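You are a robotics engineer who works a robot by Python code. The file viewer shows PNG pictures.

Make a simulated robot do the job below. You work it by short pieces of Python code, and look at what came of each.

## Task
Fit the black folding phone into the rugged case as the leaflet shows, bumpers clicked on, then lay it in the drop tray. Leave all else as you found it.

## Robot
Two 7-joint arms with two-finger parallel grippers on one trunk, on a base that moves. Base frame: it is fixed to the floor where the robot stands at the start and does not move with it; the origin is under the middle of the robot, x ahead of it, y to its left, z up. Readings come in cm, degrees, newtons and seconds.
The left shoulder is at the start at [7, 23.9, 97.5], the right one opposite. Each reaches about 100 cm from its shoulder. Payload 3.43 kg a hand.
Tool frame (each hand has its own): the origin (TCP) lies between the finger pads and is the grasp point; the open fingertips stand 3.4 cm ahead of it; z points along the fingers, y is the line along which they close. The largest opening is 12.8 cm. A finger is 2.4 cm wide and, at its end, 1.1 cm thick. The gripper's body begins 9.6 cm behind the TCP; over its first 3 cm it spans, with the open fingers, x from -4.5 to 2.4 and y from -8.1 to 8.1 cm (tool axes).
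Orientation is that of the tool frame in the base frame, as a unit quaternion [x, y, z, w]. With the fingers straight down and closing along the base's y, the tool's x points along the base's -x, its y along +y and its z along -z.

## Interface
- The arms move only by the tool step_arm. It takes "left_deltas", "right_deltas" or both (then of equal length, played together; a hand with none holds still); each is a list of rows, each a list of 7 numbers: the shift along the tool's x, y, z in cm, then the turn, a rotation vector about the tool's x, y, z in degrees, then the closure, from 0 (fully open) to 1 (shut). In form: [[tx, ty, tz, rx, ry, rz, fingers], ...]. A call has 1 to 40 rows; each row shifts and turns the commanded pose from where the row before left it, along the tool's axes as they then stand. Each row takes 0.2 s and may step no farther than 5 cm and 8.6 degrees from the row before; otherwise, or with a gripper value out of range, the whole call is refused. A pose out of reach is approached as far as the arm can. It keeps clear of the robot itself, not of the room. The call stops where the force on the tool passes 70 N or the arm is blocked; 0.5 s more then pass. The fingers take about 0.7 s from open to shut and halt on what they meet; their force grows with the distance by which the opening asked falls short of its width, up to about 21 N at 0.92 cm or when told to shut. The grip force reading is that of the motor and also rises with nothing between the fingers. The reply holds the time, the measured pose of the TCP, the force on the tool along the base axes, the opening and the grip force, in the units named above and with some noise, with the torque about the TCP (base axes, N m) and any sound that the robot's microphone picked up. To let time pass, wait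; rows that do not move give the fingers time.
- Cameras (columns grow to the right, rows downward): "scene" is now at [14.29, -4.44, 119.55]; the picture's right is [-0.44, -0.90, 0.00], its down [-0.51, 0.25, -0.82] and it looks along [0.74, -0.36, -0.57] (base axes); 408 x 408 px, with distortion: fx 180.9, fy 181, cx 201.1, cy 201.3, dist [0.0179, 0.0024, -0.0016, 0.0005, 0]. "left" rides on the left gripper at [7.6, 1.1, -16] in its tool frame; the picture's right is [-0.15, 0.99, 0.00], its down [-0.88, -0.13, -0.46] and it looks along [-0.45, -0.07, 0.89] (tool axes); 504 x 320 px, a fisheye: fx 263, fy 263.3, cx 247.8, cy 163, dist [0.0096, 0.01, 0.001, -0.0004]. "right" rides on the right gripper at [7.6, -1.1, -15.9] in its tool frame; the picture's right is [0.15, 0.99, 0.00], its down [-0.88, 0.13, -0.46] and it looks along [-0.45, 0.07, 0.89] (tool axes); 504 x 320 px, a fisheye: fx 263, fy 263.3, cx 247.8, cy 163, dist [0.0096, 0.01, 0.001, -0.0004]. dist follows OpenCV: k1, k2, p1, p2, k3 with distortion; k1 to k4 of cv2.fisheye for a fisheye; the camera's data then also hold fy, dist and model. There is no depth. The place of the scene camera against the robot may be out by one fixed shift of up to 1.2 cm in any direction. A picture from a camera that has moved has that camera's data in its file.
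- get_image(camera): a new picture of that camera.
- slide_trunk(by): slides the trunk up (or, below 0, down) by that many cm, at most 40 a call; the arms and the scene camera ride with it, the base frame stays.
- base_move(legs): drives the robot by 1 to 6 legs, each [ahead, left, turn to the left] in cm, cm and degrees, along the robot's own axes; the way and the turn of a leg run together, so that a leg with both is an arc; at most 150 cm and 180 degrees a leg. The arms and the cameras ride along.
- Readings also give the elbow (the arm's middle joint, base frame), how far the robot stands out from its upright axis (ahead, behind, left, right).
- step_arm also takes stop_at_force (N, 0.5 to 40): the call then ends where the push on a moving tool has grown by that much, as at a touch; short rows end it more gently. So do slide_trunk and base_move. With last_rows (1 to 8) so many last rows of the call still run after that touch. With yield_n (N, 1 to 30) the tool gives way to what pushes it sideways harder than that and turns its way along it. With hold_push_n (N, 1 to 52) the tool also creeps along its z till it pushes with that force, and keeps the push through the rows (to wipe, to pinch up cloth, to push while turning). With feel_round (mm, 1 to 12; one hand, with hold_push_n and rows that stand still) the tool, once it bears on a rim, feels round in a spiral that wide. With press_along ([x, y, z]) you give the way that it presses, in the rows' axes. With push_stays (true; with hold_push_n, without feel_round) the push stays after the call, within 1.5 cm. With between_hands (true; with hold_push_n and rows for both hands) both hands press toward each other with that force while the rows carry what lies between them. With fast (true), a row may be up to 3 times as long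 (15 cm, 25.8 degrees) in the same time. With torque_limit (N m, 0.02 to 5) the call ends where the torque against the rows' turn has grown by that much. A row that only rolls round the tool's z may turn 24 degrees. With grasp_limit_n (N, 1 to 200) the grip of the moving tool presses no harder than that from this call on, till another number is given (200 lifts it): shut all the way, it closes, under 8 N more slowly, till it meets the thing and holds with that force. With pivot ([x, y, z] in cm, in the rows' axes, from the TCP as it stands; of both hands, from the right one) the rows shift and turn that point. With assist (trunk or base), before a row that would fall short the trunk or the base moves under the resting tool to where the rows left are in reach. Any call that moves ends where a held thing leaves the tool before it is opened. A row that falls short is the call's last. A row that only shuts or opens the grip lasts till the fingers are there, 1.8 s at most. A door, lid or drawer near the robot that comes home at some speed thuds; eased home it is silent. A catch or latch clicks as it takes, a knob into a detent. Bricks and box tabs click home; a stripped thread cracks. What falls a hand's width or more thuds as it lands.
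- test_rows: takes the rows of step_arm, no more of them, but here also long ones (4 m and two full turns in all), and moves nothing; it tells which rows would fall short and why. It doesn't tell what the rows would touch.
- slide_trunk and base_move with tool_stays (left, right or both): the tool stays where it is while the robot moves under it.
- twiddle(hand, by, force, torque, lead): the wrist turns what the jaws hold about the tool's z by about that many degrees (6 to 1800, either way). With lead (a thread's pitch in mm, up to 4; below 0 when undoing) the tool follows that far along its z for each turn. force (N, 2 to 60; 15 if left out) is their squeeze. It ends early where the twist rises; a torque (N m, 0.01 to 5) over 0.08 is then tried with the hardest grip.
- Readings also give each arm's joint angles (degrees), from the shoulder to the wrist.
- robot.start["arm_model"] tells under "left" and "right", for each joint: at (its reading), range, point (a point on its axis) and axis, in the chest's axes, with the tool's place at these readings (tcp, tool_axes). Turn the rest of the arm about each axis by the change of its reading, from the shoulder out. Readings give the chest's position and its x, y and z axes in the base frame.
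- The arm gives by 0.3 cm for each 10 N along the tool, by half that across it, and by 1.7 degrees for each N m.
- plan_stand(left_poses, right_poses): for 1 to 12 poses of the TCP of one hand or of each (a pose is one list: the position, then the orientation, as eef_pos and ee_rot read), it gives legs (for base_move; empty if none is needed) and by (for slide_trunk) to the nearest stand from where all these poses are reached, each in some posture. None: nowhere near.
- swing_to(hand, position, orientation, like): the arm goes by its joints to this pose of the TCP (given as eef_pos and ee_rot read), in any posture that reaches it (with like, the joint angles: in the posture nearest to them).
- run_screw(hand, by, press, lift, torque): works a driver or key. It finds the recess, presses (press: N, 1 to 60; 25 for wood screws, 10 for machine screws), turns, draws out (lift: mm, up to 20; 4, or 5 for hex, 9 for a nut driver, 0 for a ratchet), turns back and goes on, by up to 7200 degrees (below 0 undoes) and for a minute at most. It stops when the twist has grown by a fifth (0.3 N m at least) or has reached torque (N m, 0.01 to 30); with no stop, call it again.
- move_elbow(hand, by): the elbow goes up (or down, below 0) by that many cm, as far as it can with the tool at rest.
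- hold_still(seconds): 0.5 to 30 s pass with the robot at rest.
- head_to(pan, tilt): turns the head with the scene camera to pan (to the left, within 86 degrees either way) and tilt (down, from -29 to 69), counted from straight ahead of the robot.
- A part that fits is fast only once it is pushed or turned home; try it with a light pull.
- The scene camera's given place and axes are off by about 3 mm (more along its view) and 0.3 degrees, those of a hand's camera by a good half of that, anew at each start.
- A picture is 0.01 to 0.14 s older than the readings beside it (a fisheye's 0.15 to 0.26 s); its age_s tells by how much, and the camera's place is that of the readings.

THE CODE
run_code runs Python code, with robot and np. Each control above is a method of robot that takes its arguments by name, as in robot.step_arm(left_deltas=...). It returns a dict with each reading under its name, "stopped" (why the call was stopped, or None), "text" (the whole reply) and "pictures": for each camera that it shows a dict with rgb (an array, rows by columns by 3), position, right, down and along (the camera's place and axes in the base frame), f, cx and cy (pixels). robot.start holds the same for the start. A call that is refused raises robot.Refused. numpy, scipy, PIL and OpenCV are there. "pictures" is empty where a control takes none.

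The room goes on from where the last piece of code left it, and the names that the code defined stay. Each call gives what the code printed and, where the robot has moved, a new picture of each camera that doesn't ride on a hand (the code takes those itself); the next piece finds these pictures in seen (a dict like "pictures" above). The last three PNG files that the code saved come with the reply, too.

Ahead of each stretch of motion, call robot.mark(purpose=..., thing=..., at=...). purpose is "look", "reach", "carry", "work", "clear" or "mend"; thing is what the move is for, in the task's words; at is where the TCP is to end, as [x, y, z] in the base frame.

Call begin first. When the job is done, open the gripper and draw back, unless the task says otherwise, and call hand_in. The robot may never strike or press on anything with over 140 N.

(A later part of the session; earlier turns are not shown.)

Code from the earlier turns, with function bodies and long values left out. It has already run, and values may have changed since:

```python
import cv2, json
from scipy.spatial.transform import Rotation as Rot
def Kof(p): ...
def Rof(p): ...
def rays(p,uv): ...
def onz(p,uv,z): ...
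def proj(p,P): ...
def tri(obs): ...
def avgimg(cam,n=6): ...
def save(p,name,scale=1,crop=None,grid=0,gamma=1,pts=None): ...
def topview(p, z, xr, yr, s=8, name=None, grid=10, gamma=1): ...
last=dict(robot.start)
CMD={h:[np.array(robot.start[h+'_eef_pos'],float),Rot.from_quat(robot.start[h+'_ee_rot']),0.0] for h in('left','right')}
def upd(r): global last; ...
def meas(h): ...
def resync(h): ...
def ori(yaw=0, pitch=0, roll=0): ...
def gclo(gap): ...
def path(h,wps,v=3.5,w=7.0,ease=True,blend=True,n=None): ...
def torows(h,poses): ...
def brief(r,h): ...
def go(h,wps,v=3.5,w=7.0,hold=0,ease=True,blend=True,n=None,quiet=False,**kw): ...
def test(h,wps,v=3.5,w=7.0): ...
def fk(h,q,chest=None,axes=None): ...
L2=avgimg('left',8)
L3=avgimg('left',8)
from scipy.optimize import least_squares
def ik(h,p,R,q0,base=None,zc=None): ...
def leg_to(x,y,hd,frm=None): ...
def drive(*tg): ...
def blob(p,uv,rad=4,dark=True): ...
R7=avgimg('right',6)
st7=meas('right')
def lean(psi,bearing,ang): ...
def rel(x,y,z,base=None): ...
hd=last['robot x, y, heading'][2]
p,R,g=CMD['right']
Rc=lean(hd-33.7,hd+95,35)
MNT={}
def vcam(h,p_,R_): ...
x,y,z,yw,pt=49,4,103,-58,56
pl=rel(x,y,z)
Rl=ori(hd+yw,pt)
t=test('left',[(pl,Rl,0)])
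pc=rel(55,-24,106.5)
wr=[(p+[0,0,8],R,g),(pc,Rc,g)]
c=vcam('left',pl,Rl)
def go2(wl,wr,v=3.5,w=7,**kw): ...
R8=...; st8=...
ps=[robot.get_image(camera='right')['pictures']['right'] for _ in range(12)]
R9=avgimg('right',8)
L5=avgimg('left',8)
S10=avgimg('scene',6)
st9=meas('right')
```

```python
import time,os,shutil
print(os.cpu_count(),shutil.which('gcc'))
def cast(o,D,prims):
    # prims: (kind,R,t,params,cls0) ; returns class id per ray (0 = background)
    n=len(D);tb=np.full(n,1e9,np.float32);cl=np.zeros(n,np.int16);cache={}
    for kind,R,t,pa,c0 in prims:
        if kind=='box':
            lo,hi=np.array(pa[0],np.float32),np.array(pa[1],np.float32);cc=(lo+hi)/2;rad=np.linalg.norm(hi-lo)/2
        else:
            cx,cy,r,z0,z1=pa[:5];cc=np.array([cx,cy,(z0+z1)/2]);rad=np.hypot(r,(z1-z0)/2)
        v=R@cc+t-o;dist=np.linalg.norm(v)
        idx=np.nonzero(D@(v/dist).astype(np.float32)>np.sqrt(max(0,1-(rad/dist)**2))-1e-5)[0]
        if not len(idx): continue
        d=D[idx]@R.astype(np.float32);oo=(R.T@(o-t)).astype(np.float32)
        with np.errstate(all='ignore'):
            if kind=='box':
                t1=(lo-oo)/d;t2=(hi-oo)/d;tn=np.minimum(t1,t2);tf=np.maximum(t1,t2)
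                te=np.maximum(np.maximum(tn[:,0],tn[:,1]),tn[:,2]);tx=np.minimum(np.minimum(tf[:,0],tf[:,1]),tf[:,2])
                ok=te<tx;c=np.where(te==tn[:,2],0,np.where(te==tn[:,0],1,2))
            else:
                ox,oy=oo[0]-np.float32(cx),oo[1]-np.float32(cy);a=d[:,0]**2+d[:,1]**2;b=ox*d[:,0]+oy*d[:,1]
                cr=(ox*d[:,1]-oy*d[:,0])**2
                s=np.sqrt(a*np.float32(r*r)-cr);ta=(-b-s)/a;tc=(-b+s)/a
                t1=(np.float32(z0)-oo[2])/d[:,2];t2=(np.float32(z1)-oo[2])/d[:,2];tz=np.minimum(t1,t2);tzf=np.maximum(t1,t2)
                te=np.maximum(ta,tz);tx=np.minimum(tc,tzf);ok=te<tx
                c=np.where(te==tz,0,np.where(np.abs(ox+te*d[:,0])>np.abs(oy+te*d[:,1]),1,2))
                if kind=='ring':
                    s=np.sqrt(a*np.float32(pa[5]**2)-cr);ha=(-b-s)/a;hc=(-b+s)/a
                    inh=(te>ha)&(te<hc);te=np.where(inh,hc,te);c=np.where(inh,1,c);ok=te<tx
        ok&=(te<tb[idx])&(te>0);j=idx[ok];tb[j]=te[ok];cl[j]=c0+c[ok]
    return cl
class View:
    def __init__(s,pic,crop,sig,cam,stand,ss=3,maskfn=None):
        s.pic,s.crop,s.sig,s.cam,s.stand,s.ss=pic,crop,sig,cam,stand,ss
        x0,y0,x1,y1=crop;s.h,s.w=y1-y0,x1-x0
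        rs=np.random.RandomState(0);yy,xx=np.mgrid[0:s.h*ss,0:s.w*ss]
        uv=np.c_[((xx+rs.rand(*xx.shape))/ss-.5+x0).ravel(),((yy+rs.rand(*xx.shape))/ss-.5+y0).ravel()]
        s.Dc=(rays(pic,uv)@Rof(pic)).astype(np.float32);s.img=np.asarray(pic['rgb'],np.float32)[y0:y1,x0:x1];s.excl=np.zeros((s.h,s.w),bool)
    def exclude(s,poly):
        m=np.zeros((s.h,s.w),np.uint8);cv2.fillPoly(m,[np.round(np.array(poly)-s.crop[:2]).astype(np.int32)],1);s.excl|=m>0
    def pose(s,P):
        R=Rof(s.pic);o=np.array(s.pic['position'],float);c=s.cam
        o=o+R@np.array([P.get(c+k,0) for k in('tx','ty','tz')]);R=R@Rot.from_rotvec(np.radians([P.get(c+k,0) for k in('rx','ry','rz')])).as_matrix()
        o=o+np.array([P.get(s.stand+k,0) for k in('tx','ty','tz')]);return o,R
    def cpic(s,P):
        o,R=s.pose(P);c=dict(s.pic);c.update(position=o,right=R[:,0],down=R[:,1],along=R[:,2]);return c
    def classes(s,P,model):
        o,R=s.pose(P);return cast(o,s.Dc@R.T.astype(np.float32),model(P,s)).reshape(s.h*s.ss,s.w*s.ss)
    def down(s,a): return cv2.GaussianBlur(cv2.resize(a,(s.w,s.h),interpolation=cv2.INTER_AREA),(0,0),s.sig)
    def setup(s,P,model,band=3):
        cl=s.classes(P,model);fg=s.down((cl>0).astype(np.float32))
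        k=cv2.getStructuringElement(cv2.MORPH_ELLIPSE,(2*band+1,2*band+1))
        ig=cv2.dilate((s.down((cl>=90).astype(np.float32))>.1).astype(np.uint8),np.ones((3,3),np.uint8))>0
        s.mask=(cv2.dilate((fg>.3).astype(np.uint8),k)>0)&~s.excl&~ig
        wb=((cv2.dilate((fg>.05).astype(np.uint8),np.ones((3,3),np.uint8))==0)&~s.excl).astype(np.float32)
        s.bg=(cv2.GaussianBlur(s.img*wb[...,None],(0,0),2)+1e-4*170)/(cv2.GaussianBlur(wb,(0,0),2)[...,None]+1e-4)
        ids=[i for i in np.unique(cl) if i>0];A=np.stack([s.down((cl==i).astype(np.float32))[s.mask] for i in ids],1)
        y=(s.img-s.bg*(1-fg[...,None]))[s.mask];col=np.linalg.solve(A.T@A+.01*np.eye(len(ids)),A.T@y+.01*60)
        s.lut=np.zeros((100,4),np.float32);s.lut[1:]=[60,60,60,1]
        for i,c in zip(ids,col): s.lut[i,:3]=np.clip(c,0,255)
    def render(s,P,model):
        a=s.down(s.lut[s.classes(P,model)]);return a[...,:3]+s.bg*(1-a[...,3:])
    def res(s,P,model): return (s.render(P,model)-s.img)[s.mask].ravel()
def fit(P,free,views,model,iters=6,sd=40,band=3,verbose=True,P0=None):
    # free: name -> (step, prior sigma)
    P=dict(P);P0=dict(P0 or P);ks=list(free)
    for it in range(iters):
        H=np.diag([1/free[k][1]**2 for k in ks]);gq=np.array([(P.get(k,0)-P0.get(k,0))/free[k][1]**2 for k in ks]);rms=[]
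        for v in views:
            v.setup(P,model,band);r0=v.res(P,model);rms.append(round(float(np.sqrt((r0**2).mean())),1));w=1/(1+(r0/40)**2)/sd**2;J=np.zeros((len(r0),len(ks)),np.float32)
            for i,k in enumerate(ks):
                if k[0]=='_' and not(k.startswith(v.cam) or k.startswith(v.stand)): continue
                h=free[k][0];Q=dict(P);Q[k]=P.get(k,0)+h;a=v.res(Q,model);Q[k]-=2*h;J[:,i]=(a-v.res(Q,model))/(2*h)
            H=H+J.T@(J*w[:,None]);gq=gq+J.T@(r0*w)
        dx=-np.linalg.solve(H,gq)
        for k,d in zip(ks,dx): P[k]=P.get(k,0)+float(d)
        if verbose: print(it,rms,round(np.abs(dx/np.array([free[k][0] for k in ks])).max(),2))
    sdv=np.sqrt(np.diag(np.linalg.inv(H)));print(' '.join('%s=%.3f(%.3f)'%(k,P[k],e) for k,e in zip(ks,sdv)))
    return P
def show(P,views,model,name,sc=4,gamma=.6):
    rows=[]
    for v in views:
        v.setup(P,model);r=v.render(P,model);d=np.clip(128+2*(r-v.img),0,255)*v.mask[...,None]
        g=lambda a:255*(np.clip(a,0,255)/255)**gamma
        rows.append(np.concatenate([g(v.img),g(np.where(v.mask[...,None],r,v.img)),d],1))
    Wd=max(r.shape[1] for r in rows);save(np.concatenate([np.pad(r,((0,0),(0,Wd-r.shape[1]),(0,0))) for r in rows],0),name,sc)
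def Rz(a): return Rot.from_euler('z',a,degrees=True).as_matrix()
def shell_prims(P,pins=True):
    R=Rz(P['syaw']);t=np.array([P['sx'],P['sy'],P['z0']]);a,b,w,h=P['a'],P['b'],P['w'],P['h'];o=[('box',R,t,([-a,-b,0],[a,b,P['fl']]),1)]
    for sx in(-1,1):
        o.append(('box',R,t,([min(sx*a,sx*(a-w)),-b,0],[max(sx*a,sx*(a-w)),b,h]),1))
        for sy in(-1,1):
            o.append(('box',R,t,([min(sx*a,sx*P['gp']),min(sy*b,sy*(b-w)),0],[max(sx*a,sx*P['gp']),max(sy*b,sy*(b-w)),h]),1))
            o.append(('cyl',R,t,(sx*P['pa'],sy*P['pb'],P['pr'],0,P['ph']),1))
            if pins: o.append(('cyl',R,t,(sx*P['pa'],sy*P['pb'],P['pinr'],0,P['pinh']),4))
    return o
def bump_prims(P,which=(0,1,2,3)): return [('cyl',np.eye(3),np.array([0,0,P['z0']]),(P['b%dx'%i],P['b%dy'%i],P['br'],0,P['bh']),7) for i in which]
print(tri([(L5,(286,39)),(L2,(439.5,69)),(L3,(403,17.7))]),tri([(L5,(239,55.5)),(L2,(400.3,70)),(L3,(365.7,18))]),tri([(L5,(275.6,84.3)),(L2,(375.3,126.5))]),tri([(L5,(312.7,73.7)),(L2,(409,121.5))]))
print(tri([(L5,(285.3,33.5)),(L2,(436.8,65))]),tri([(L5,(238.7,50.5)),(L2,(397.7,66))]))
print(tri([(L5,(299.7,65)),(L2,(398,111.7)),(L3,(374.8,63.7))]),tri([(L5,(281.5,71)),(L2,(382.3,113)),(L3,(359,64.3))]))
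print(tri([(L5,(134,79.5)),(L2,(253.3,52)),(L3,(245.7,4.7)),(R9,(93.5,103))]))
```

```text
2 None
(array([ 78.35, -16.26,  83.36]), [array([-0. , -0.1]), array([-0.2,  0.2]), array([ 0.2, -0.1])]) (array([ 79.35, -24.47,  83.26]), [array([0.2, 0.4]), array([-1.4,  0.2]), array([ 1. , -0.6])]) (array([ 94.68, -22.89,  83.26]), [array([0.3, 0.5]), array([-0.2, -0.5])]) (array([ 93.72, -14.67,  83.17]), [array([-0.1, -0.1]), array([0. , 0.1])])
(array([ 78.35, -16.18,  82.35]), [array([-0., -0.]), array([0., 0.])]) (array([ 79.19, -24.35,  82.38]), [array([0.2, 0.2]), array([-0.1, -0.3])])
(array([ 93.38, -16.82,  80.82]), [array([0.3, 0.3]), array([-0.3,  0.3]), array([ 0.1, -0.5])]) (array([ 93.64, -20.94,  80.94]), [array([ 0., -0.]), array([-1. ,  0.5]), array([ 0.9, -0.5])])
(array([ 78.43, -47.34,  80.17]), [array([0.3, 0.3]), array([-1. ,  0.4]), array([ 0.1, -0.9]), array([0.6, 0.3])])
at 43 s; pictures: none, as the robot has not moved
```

```python
P=dict(sx=86.5,sy=-19.55,syaw=5.9,z0=80.55,a=7.45,b=3.8,w=.3,h=1.8,fl=.3,gp=3.2,pa=7.72,pb=4.12,pr=1.0,ph=1.8,pinr=.25,pinh=2.7,br=1.05,bh=1.2)
for i,uv in enumerate([(373,54.5),(305.5,64),(275.3,90),(337.5,85)]):
    q=onz(L2,uv,81.15);P['b%dx'%i],P['b%dy'%i]=q[:2]
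def m1(P,v=None): return shell_prims(P)+bump_prims(P,(0,1,2))
V1=[View(L5,(155,12,322,100),.6,'_L','_w'),View(L2,(260,40,448,133),.6,'_L','_a'),View(L3,(250,0,410,80),.6,'_L','_b'),View(S10,(172,170,265,230),.6,'_S','_w'),View(R9,(95,105,160,172),1.3,'_R','_w')]
V1[0].exclude([(273,62),(294,55),(302,66),(281,72)]);V1[1].exclude([(385,99),(406,97),(399,113),(380,114)]);V1[2].exclude([(360,50),(379,49),(376,65),(357,66)]);V1[3].exclude([(198,180),(209,182),(205,191),(194,188)])
free={k:(.04,.5) for k in P};free['syaw']=(.3,3)
for c,s_ in(('_L',.12),('_R',.12),('_S',.5)):
    for k in('tx','ty','tz'): free[c+k]=(.05,s_)
    for k in('rx','ry','rz'): free[c+k]=(.07,.17 if c!='_S' else .3)
for c in('_a','_b'):
    for k in('tx','ty','tz'): free[c+k]=(.05,.12)
t0=time.time();P1=fit(P,free,V1,m1,iters=5);print(time.time()-t0)
show(P1,V1,m1,'a.png',2.5)
```

```text
0 [14.9, 16.4, 25.2, 32.7, 17.1] 3.19
1 [9.5, 12.4, 16.0, 28.2, 9.6] 2.53
2 [8.7, 11.6, 10.6, 26.2, 6.8] 1.75
3 [8.7, 11.5, 9.7, 24.6, 6.6] 2.73
4 [8.7, 11.5, 9.6, 23.0, 6.6] 1.43
sx=86.553(0.016) sy=-19.542(0.013) syaw=5.741(0.034) z0=80.521(0.014) a=7.559(0.009) b=3.914(0.006) w=0.324(0.020) h=1.727(0.012) fl=0.307(0.016) gp=3.023(0.020) pa=7.740(0.008) pb=4.130(0.006) pr=1.099(0.006) ph=1.750(0.014) pinr=0.311(0.014) pinh=2.752(0.023) br=1.140(0.004) bh=1.163(0.012) b0x=78.291(0.017) b0y=-28.842(0.016) b1x=80.341(0.017) b1y=-39.513(0.015) b2x=85.780(0.019) b2y=-43.820(0.016) b3x=85.014(0.500) b3y=-33.210(0.500) _Ltx=-0.090(0.017) _Lty=0.012(0.016) _Ltz=0.076(0.015) _Lrx=-0.013(0.015) _Lry=0.116(0.016) _Lrz=0.028(0.019) _Rtx=0.071(0.080) _Rty=-0.089(0.074) _Rtz=-0.043(0.065) _Rrx=0.220(0.107) _Rry=0.129(0.107) _Rrz=0.022(0.101) _Stx=0.030(0.037) _Sty=-0.217(0.048) _Stz=0.131(0.061) _Srx=-0.545(0.040) _Sry=0.109(0.028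) _Srz=-0.516(0.066) _atx=0.079(0.017) _aty=-0.030(0.015) _atz=-0.099(0.017) _btx=-0.186(0.018) _bty=0.218(0.015) _btz=-0.121(0.020)
12.128840446472168
at 43 s; pictures: a.png
```

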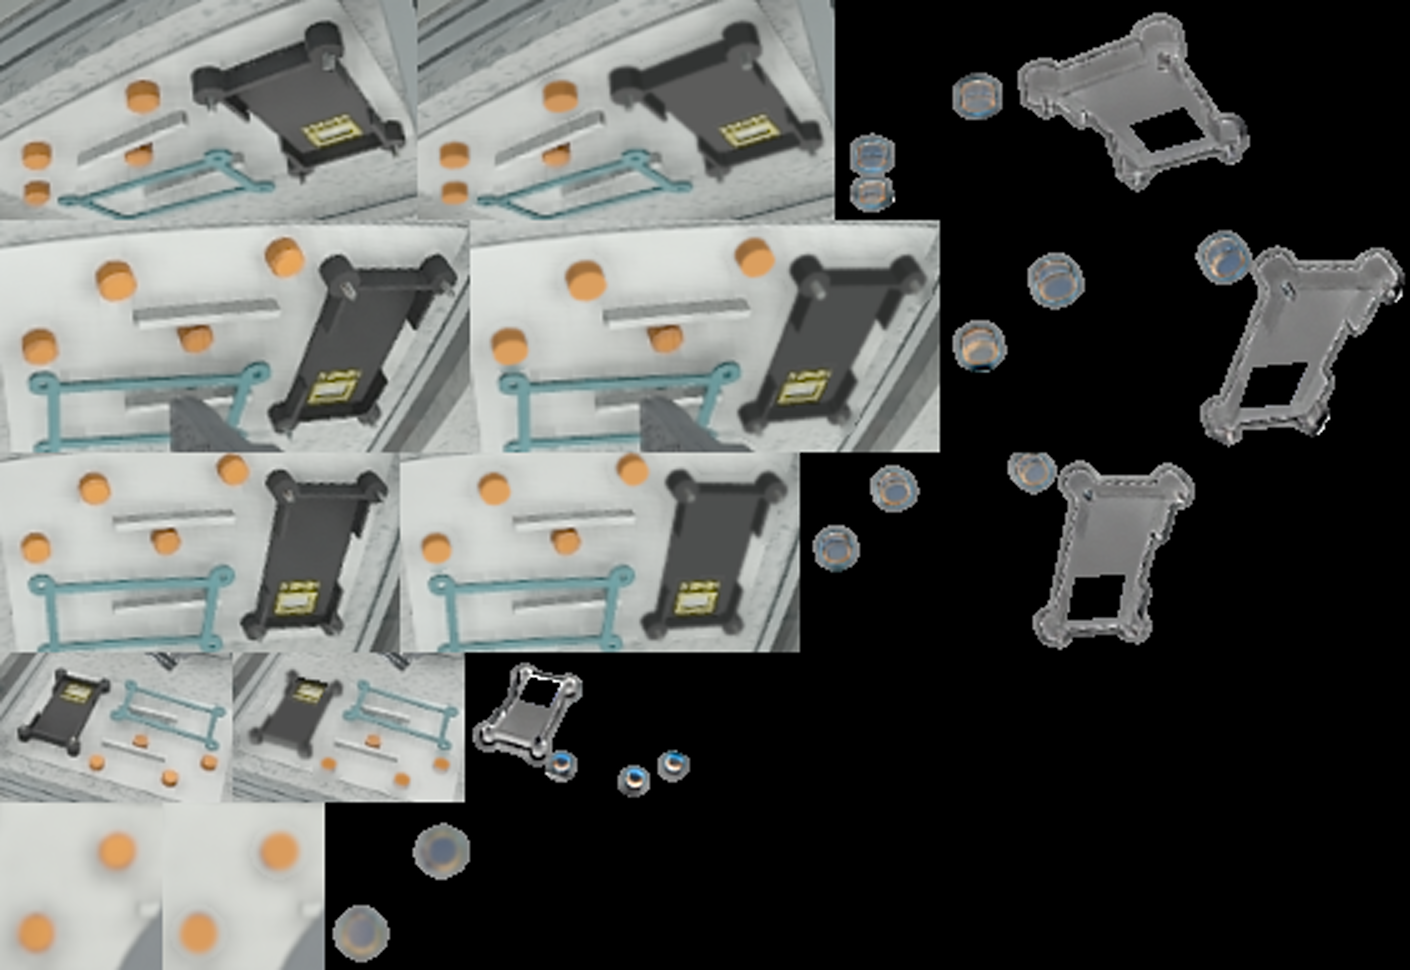

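```python
save(S10,'a.png',5,(80,0,240,230),grid=10)
save(R9,'b.png',5,(260,70,504,300),grid=10)
save(R9,'c.png',6,(180,30,320,225),grid=10,gamma=.6)
```

```text
at 43 s; pictures: a.png, b.png, c.png
```

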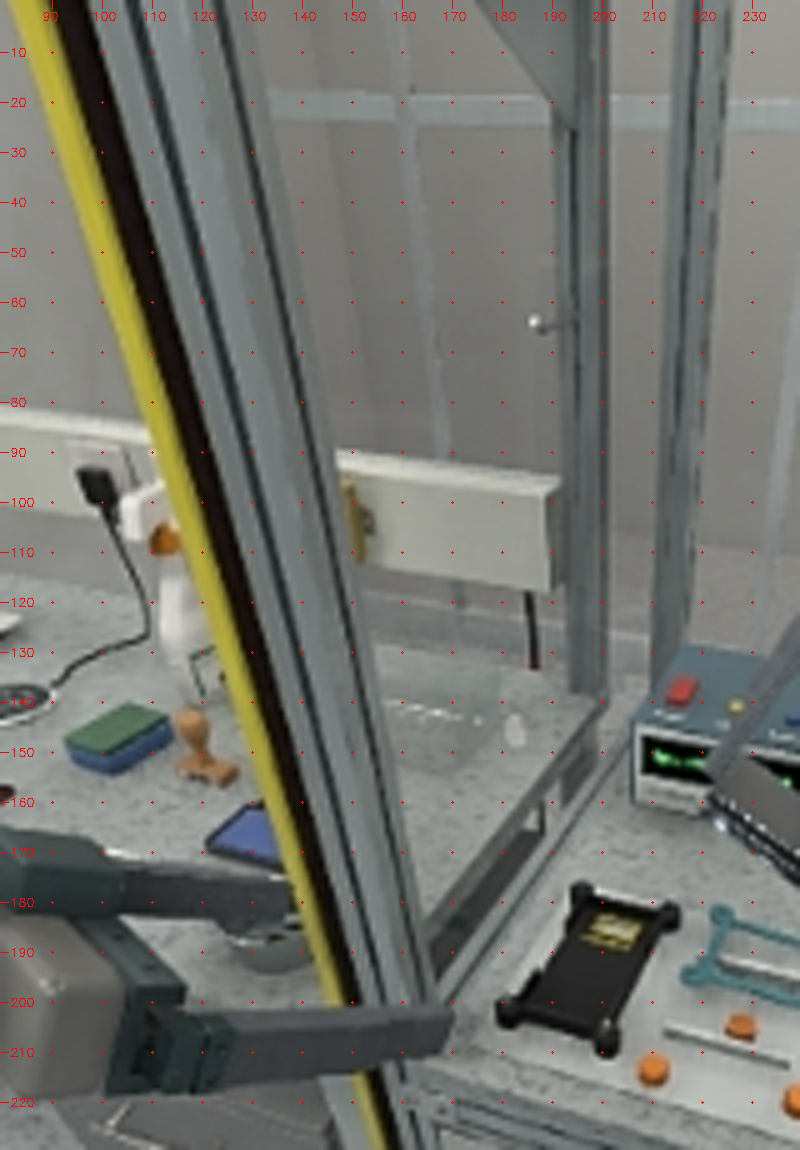

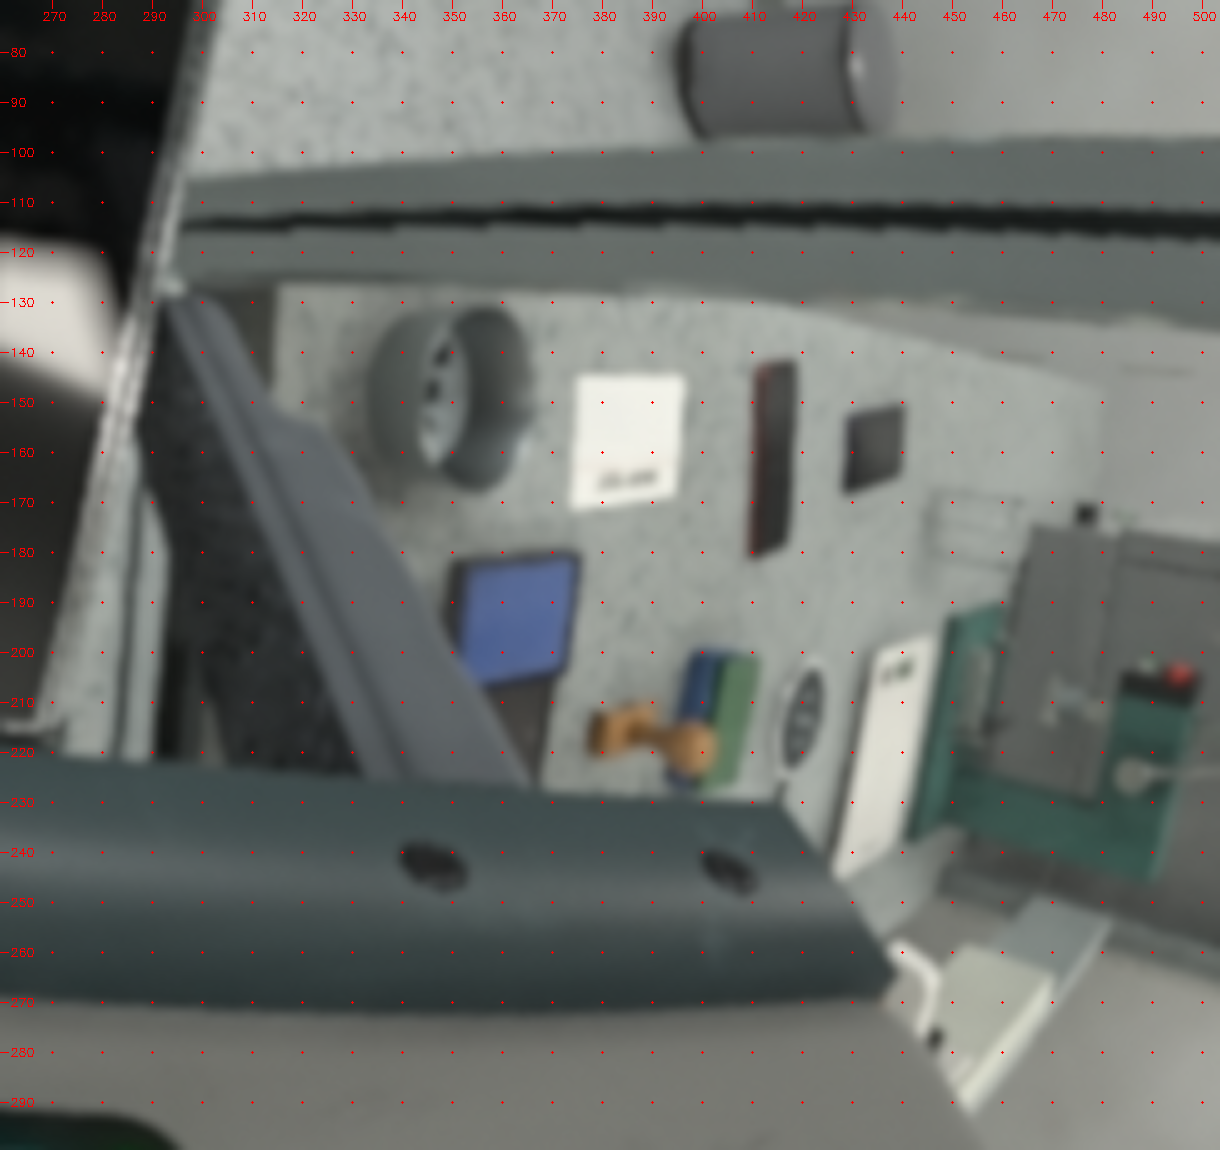

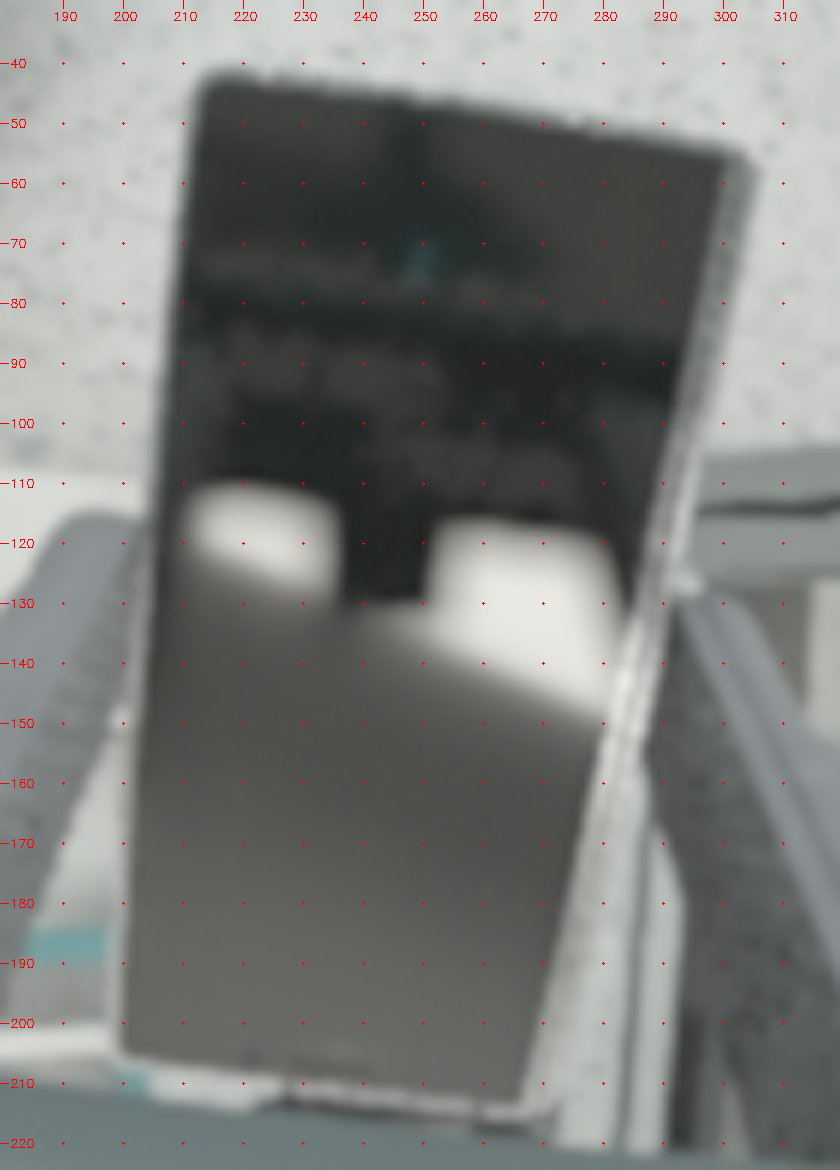

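```python
def inter2(obs):
    A=[];b=[]
    for p_,uv in obs:
        d=rays(p_,uv)[0];n=np.array([-d[1],d[0]]);n/=np.linalg.norm(n);A.append(n);b.append(n@p_['position'][:2])
    return np.linalg.lstsq(np.array(A),np.array(b),rcond=None)[0]
print('post back right',inter2([(R9,(400,129)),(S10,(146,88)),(L5,(324,75))]),'front right',inter2([(R9,(400,98.5)),(S10,(137,100))]))
print('rail groove',onz(R9,[(287,185),(283.5,220)],80.3),onz(L3,[(415,8),(381,104)],80.3))
MNT['right']=(np.array([7.56,-1.10,-15.95]),Rot.from_rotvec(np.radians([-22.40,-19.25,79.92])))
def tcp_of(pic,h='right'):
    R_=Rot.from_matrix(Rof(pic))*MNT[h][1].inv();return pic['position']-R_.apply(MNT[h][0]),R_
TC=vcam('right',np.zeros(3),Rot.identity())
print(tcp_of(R7)[0],tcp_of(R7)[1].apply([0,0,1]))
for z in(2.3,2.5):
    q=onz(TC,[(220,41.7),(250,45.3),(295,53.5),(211,50),(203,120),(198,200),(305.5,60),(297,103),(271,210),(205,207.5),(235,211.8),(262,215)],z)
    print(q[:,:2].round(2).tolist())
```

```text
post back right [ 76.26 -11.73] front right [ 72.2  -11.62]
rail groove [[88.28 -9.82 80.3 ]
 [95.77 -9.18 80.3 ]] [[ 77.22 -11.78  80.3 ]
 [109.71  -8.29  80.3 ]]
[ 135.2  -141.34   83.08] [-0. -0. -1.]
[[7.06, -2.89], [7.08, -0.86], [7.05, 2.24], [6.42, -3.43], [1.32, -3.47], [-5.84, -3.41], [6.75, 3.04], [3.6, 3.07], [-5.94, 2.96], [-6.54, -2.76], [-6.59, -0.11], [-6.59, 2.28]]
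[[7.06, -2.91], [7.08, -0.86], [7.04, 2.27], [6.41, -3.46], [1.25, -3.5], [-5.98, -3.43], [6.74, 3.09], [3.55, 3.11], [-6.09, 3.01], [-6.69, -2.77], [-6.74, -0.1], [-6.75, 2.32]]
at 43 s; pictures: none, as the robot has not moved
```

```python
def sync_cam(pic=None,h='right'):
    pic=pic or robot.get_image(camera=h)['pictures'][h];p_,R_=tcp_of(pic,h);CMD[h][0]=p_;CMD[h][1]=R_;return p_,R_
def rep(pic,h='right'):
    p_,R_=tcp_of(pic,h);x=-R_.apply([1,0,0]);print('tcp',p_,'yaw %.2f'%np.degrees(np.arctan2(x[1],x[0])),'lean',np.degrees(np.arcsin(R_.apply([0,0,1])[:2])))
sync_cam(R9)
Rp=ori(5.75);pp=np.array([86.55,-19.54,87.3])-Rp.apply([0.15,-0.1,0])
g=CMD['right'][2]
wps=[(pp+[-0.3,-1.5,4.5],Rp,g),(pp,Rp,g)]
t=test('right',wps)
r=go('right',wps,v=2.6,w=5,hold=1)
R10=avgimg('right',8);L6=avgimg('left',8);rep(R10);print(pp)
save(R10,'a.png',4,(120,0,400,240),grid=10,gamma=.6);save(L6,'b.png',8,(210,5,345,130),grid=10,gamma=.6)
```

```text
every row is in reach
t 46.2 stopped: None | eef_pos=[86.57, -19.52, 87.17] ft_force=[-0.3, 0.9, -2.1] torque=[0.02, 0.0, -0.02] finger_gap=6.75 grip_force=21.0 joint angles=[92.4, 27.4, -96.0, 84.4, -87.5, 85.0, -89.0] elbow=[87.31, -53.36, 113.83]
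   > right joints allow a turn about the tool's z of: [260.0, -80.0]
   err [-0.12 -0.09 -0.13] [ 0.1   0.23 -0.02]
tcp [ 86.4  -19.44  87.32] yaw 5.76 lean [-0.18  0.11]
[ 86.69 -19.43  87.3 ]
at 46 s; pictures: scene, a.png, b.png
```

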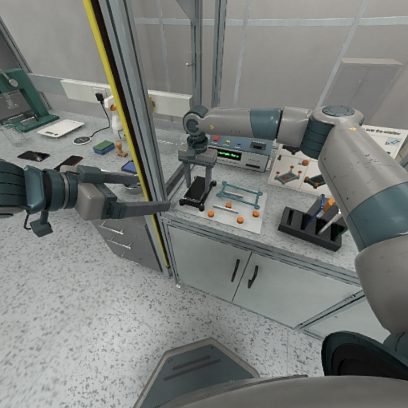

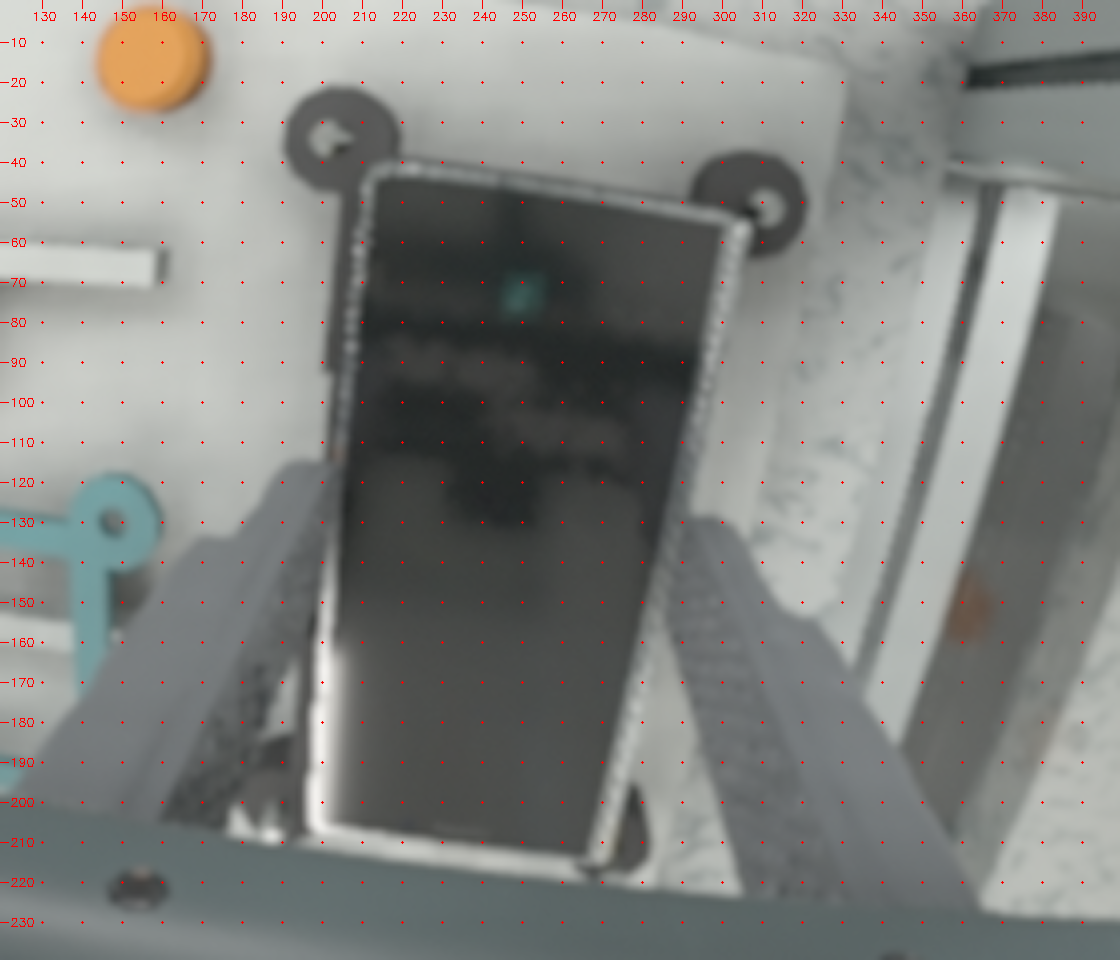

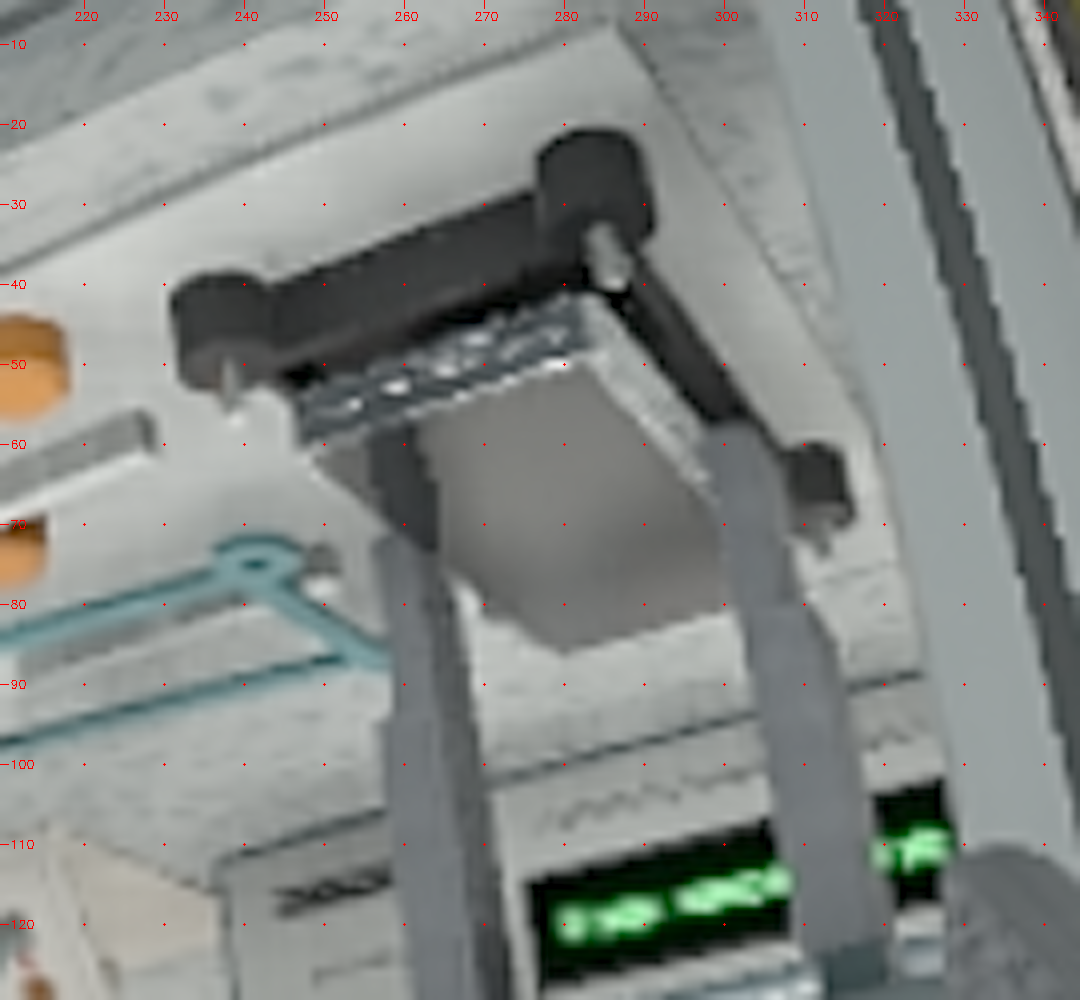

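```python
from scipy.ndimage import map_coordinates
def chan(p,kind):
    a=np.asarray(p['rgb'],float)
    return {'g':a.mean(2),'or':a[...,0]-a[...,2],'teal':(a[...,1]+a[...,2])/2-a[...,0],'r':a[...,0],'b':a[...,2]}[kind]
def samp(p,img,X):
    uv=proj(p,X.reshape(-1,3)).reshape(-1,2);return map_coordinates(img,[uv[:,1],uv[:,0]],order=3,mode='nearest').reshape(X.shape[:-1])
def edges(p,kind,P0,N,sign,w=.35):
    img=chan(p,kind);s=np.linspace(-w,w,71);X=P0[:,None]+N[:,None]*s[None,:,None];v=samp(p,img,X);gr=sign*np.gradient(v,axis=1)
    i=gr.argmax(1);return X[np.arange(len(X)),i],gr.max(1)*((i>1)&(i<69))
def circ(p,c,r,z,kind='g',sign=1,arc=(0,360),fixr=False,w=.3):
    c=np.array(c[:2],float)
    for _ in range(3):
        a=np.radians(np.linspace(arc[0],arc[1],40));N=np.c_[np.cos(a),np.sin(a),0*a]
        E,s=edges(p,kind,np.r_[c,z]+r*N,N,sign,w);E=E[s>.3*np.median(s)]
        f=lambda x:np.hypot(*(E[:,:2]-x[:2]).T)-(r if fixr else x[2])
        o=least_squares(f,[*c,r],loss='cauchy',f_scale=.03);c=o.x[:2];r=r if fixr else o.x[2]
    return np.array([*c,r,np.median(np.abs(o.fun))])
np.set_printoptions(precision=3)
cr=circ(R10,onz(R10,(205.2,34.3),82.27),1.1,82.27,arc=(100,350));cl=circ(R10,onz(R10,(306.7,50.2),82.27),1.1,82.27,arc=(20,250))
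print(cr,cl);d=cl[:2]-cr[:2];yw=np.degrees(np.arctan2(-d[0],d[1]));print(np.linalg.norm(d),yw)
sc=np.r_[(cr[:2]+cl[:2])/2,0]+Rz(yw)@[7.74,0,0];print(sc)
zt=87.32-2.36
q=onz(R10,[(220,39.8),(250,43.7),(290,50.8),(208.3,55),(204.3,100),(196.5,200),(307,59),(297.5,103),(272,208),(205,210),(235,213.5),(265,216.5)],zt-.1)
print(((q-sc)@Rz(yw))[:,:2].round(2).tolist())
print('far post',circ(R10,sc+Rz(yw)@[7.74,4.13,0],1.1,82.27,arc=(20,90),fixr=True),sc+Rz(yw)@[7.74,4.13,0])
Lc=View(L6,(200,5,330,100),.6,'_L','_w').cpic(P1)
ph=[[86.55,-19.54,0]+Rz(5.74)@[a*6.95,b*3.35,z] for a in(-1,1) for b in(-1,1) for z in(zt,zt-1.4)]+[[86.55,-19.54,0]+Rz(5.74)@[a*7.74,b*4.13,83.27] for a in(-1,1) for b in(-1,1)]
save(L6,'b.png',10,(220,10,330,100),grid=10,gamma=.6,pts=proj(Lc,ph))
```

```text
[ 79.455 -24.589   1.107   0.016] [ 78.652 -16.477   1.112   0.013]
8.151599441993461 5.650098309372183
[ 86.756 -19.771   0.   ]
[[-7.51, -2.57], [-7.52, -0.52], [-7.5, 2.25], [-6.36, -3.24], [-3.11, -3.17], [5.64, -3.17], [-7.16, 3.54], [-3.9, 3.51], [5.49, 3.42], [6.6, -2.37], [6.56, 0.3], [6.51, 2.99]]
far post [ 94.032 -14.956   1.1     0.009] [ 94.052 -14.899   0.   ]
at 46 s; pictures: b.png
```

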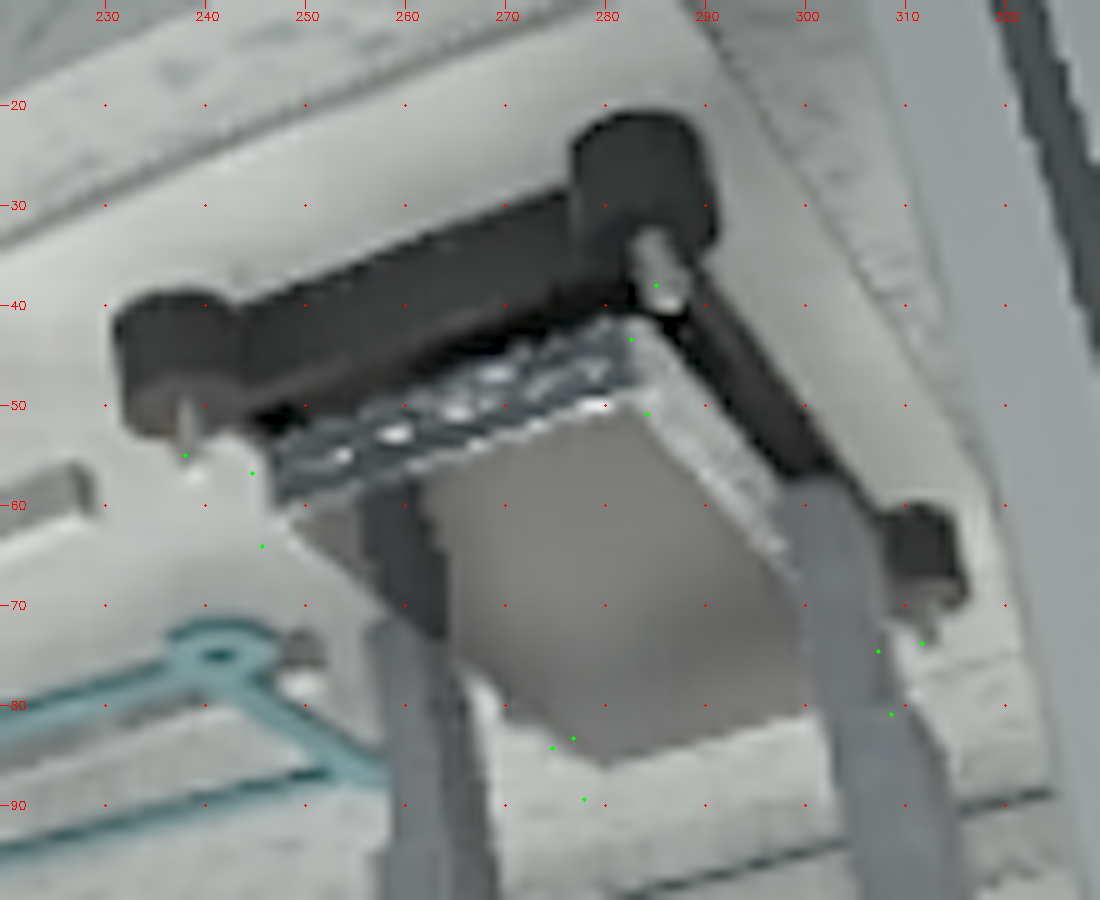

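```python
p,R,g=CMD['right']
r=go('right',[(p+Rz(5.7)@[0.5,-0.13,-0.9],R,g)],n=2,hold=1)
R11=avgimg('right',6);rep(R11)
def chk(pic):
    zp=82.15
    cr=circ(pic,[79.455,-24.6],1.1,zp,arc=(120,340));cl=circ(pic,[78.65,-16.46],1.1,zp,arc=(20,240))
    d=cl[:2]-cr[:2];yw=np.degrees(np.arctan2(-d[0],d[1]));sc=np.r_[(cr[:2]+cl[:2])/2,0]+Rz(yw)@[7.74,0,0];print(cr,cl,np.linalg.norm(d),yw,sc)
    q=onz(pic,[(220,39.8),(250,43.7),(290,50.8),(208.3,55),(204.3,100),(196.5,200),(307,59),(297.5,103),(272,208),(205,210),(235,213.5),(265,216.5)],tcp_of(pic)[0][2]-2.46)
    print(((q-sc)@Rz(yw))[:,:2].round(2).tolist())
chk(R11)
save(R11,'a.png',4,(120,0,400,240),grid=10,gamma=.6)
```

```text
t 47.0 stopped: None | eef_pos=[87.04, -19.54, 86.41] ft_force=[-1.3, -0.5, -1.2] torque=[-0.01, -0.03, 0.0] finger_gap=6.75 grip_force=21.0 joint angles=[91.7, 27.4, -96.2, 83.6, -87.9, 84.5, -89.8] elbow=[87.05, -53.65, 113.28]
   > right joints allow a turn about the tool's z of: [260.0, -80.0]
   err [-0.16  -0.035  0.01 ] [ 0.103  0.235 -0.019]
tcp [ 86.913 -19.564  86.493] yaw 5.71 lean [-0.251  0.178]
[ 79.646 -24.68    1.082   0.01 ] [ 78.86  -16.573   1.104   0.01 ] 8.145566721858458 5.543514095641978 [ 86.957 -19.879   0.   ]
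[[-7.2, -2.62], [-7.21, -0.57], [-7.19, 2.2], [-6.06, -3.29], [-2.81, -3.22], [5.94, -3.21], [-6.86, 3.49], [-3.6, 3.46], [5.79, 3.38], [6.9, -2.41], [6.85, 0.26], [6.81, 2.95]]
at 47 s; pictures: scene, a.png
```

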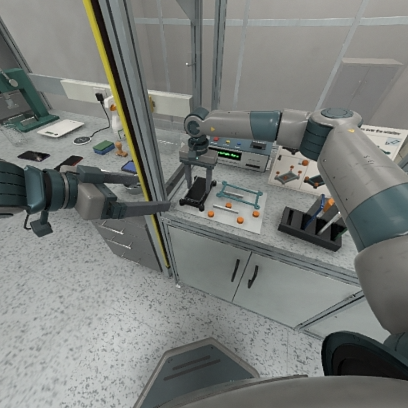

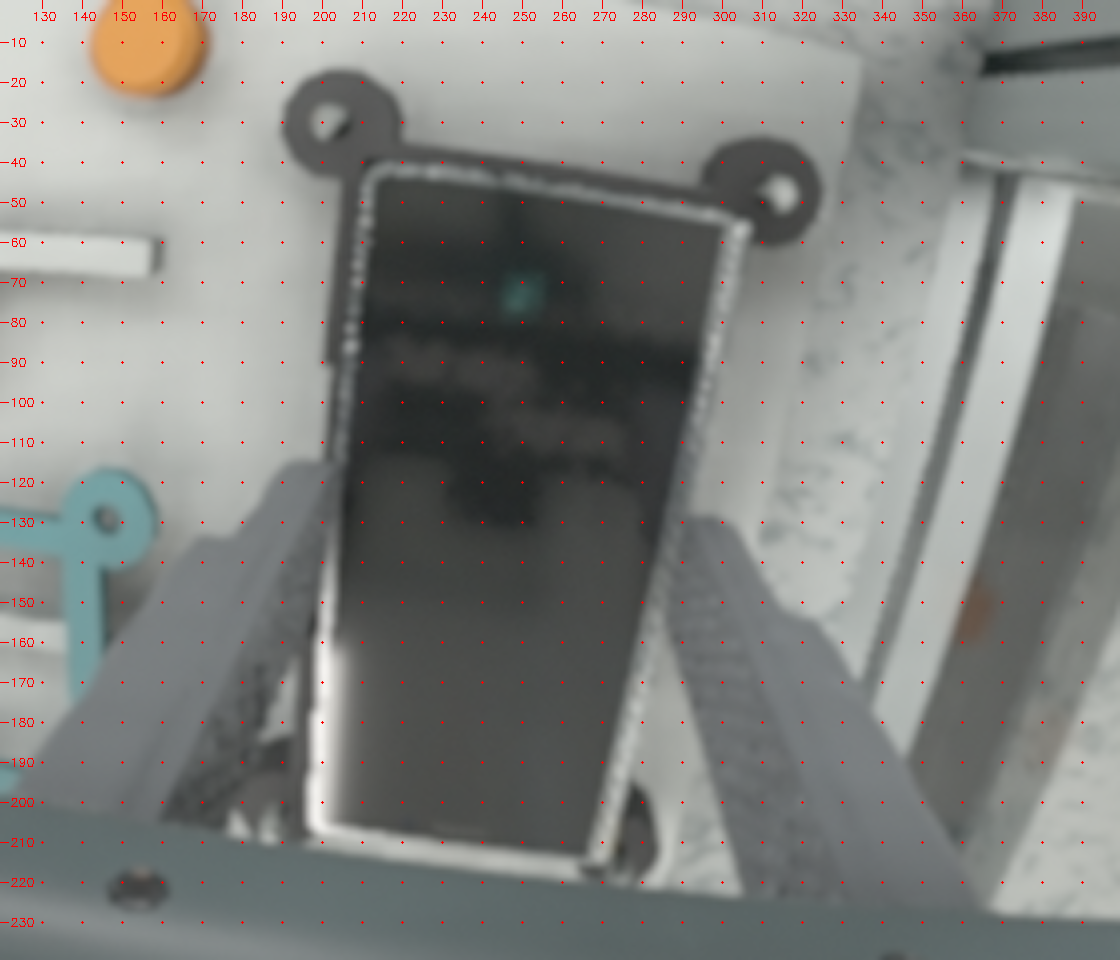

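```python
p,R,g=CMD['right']
p1=p+Rz(5.7)@[0.2,-0.10,-0.15];p2=p1.copy();p2[2]=84.1
r=go('right',[(p1,R,g),(p2,R,g)],v=.27,ease=False,blend=False,stop_at_force=4)
R12=avgimg('right',6);rep(R12);L7=avgimg('left',6)
chk(R12)
save(R12,'a.png',4,(120,0,400,240),grid=10,gamma=.6);save(L7,'b.png',10,(220,10,330,100),grid=10,gamma=.6)
```

```text
t 49.2 stopped: stopped in row 9 (right hand): the force on the tool changed by as much as was asked; the commanded pose now lies on the row's line, as far along as the tool got | eef_pos=[87.26, -19.51, 84.98] ft_force=[-1.2, 0.1, -1.1] torque=[0.05, -0.02, 0.01] finger_gap=6.75 grip_force=21.0 joint angles=[90.5, 27.4, -96.5, 82.9, -88.6, 83.8, -90.3] elbow=[87.23, -53.54, 112.52]
   > right joints allow a turn about the tool's z of: [260.0, -80.0]
   > stopped in row 9 (right hand): the force on the tool changed by as much as was asked; the commanded pose now lies on the row's line, as far along as the tool got
   err [-0.149  0.075  0.88 ] [-0.126  0.223  0.095]
tcp [ 87.101 -19.777  84.984] yaw 5.69 lean [-0.298 -0.258]
[ 79.626 -24.871   1.096   0.01 ] [ 78.793 -16.648   1.112   0.009] 8.2653775822315 5.780247618318603 [ 86.91 -19.98   0.  ]
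[[-7.0, -2.75], [-6.99, -0.7], [-6.97, 2.08], [-5.85, -3.42], [-2.59, -3.36], [6.15, -3.39], [-6.63, 3.36], [-3.37, 3.32], [6.0, 3.2], [7.11, -2.59], [7.07, 0.08], [7.01, 2.76]]
at 49 s; pictures: scene, a.png, b.png
```

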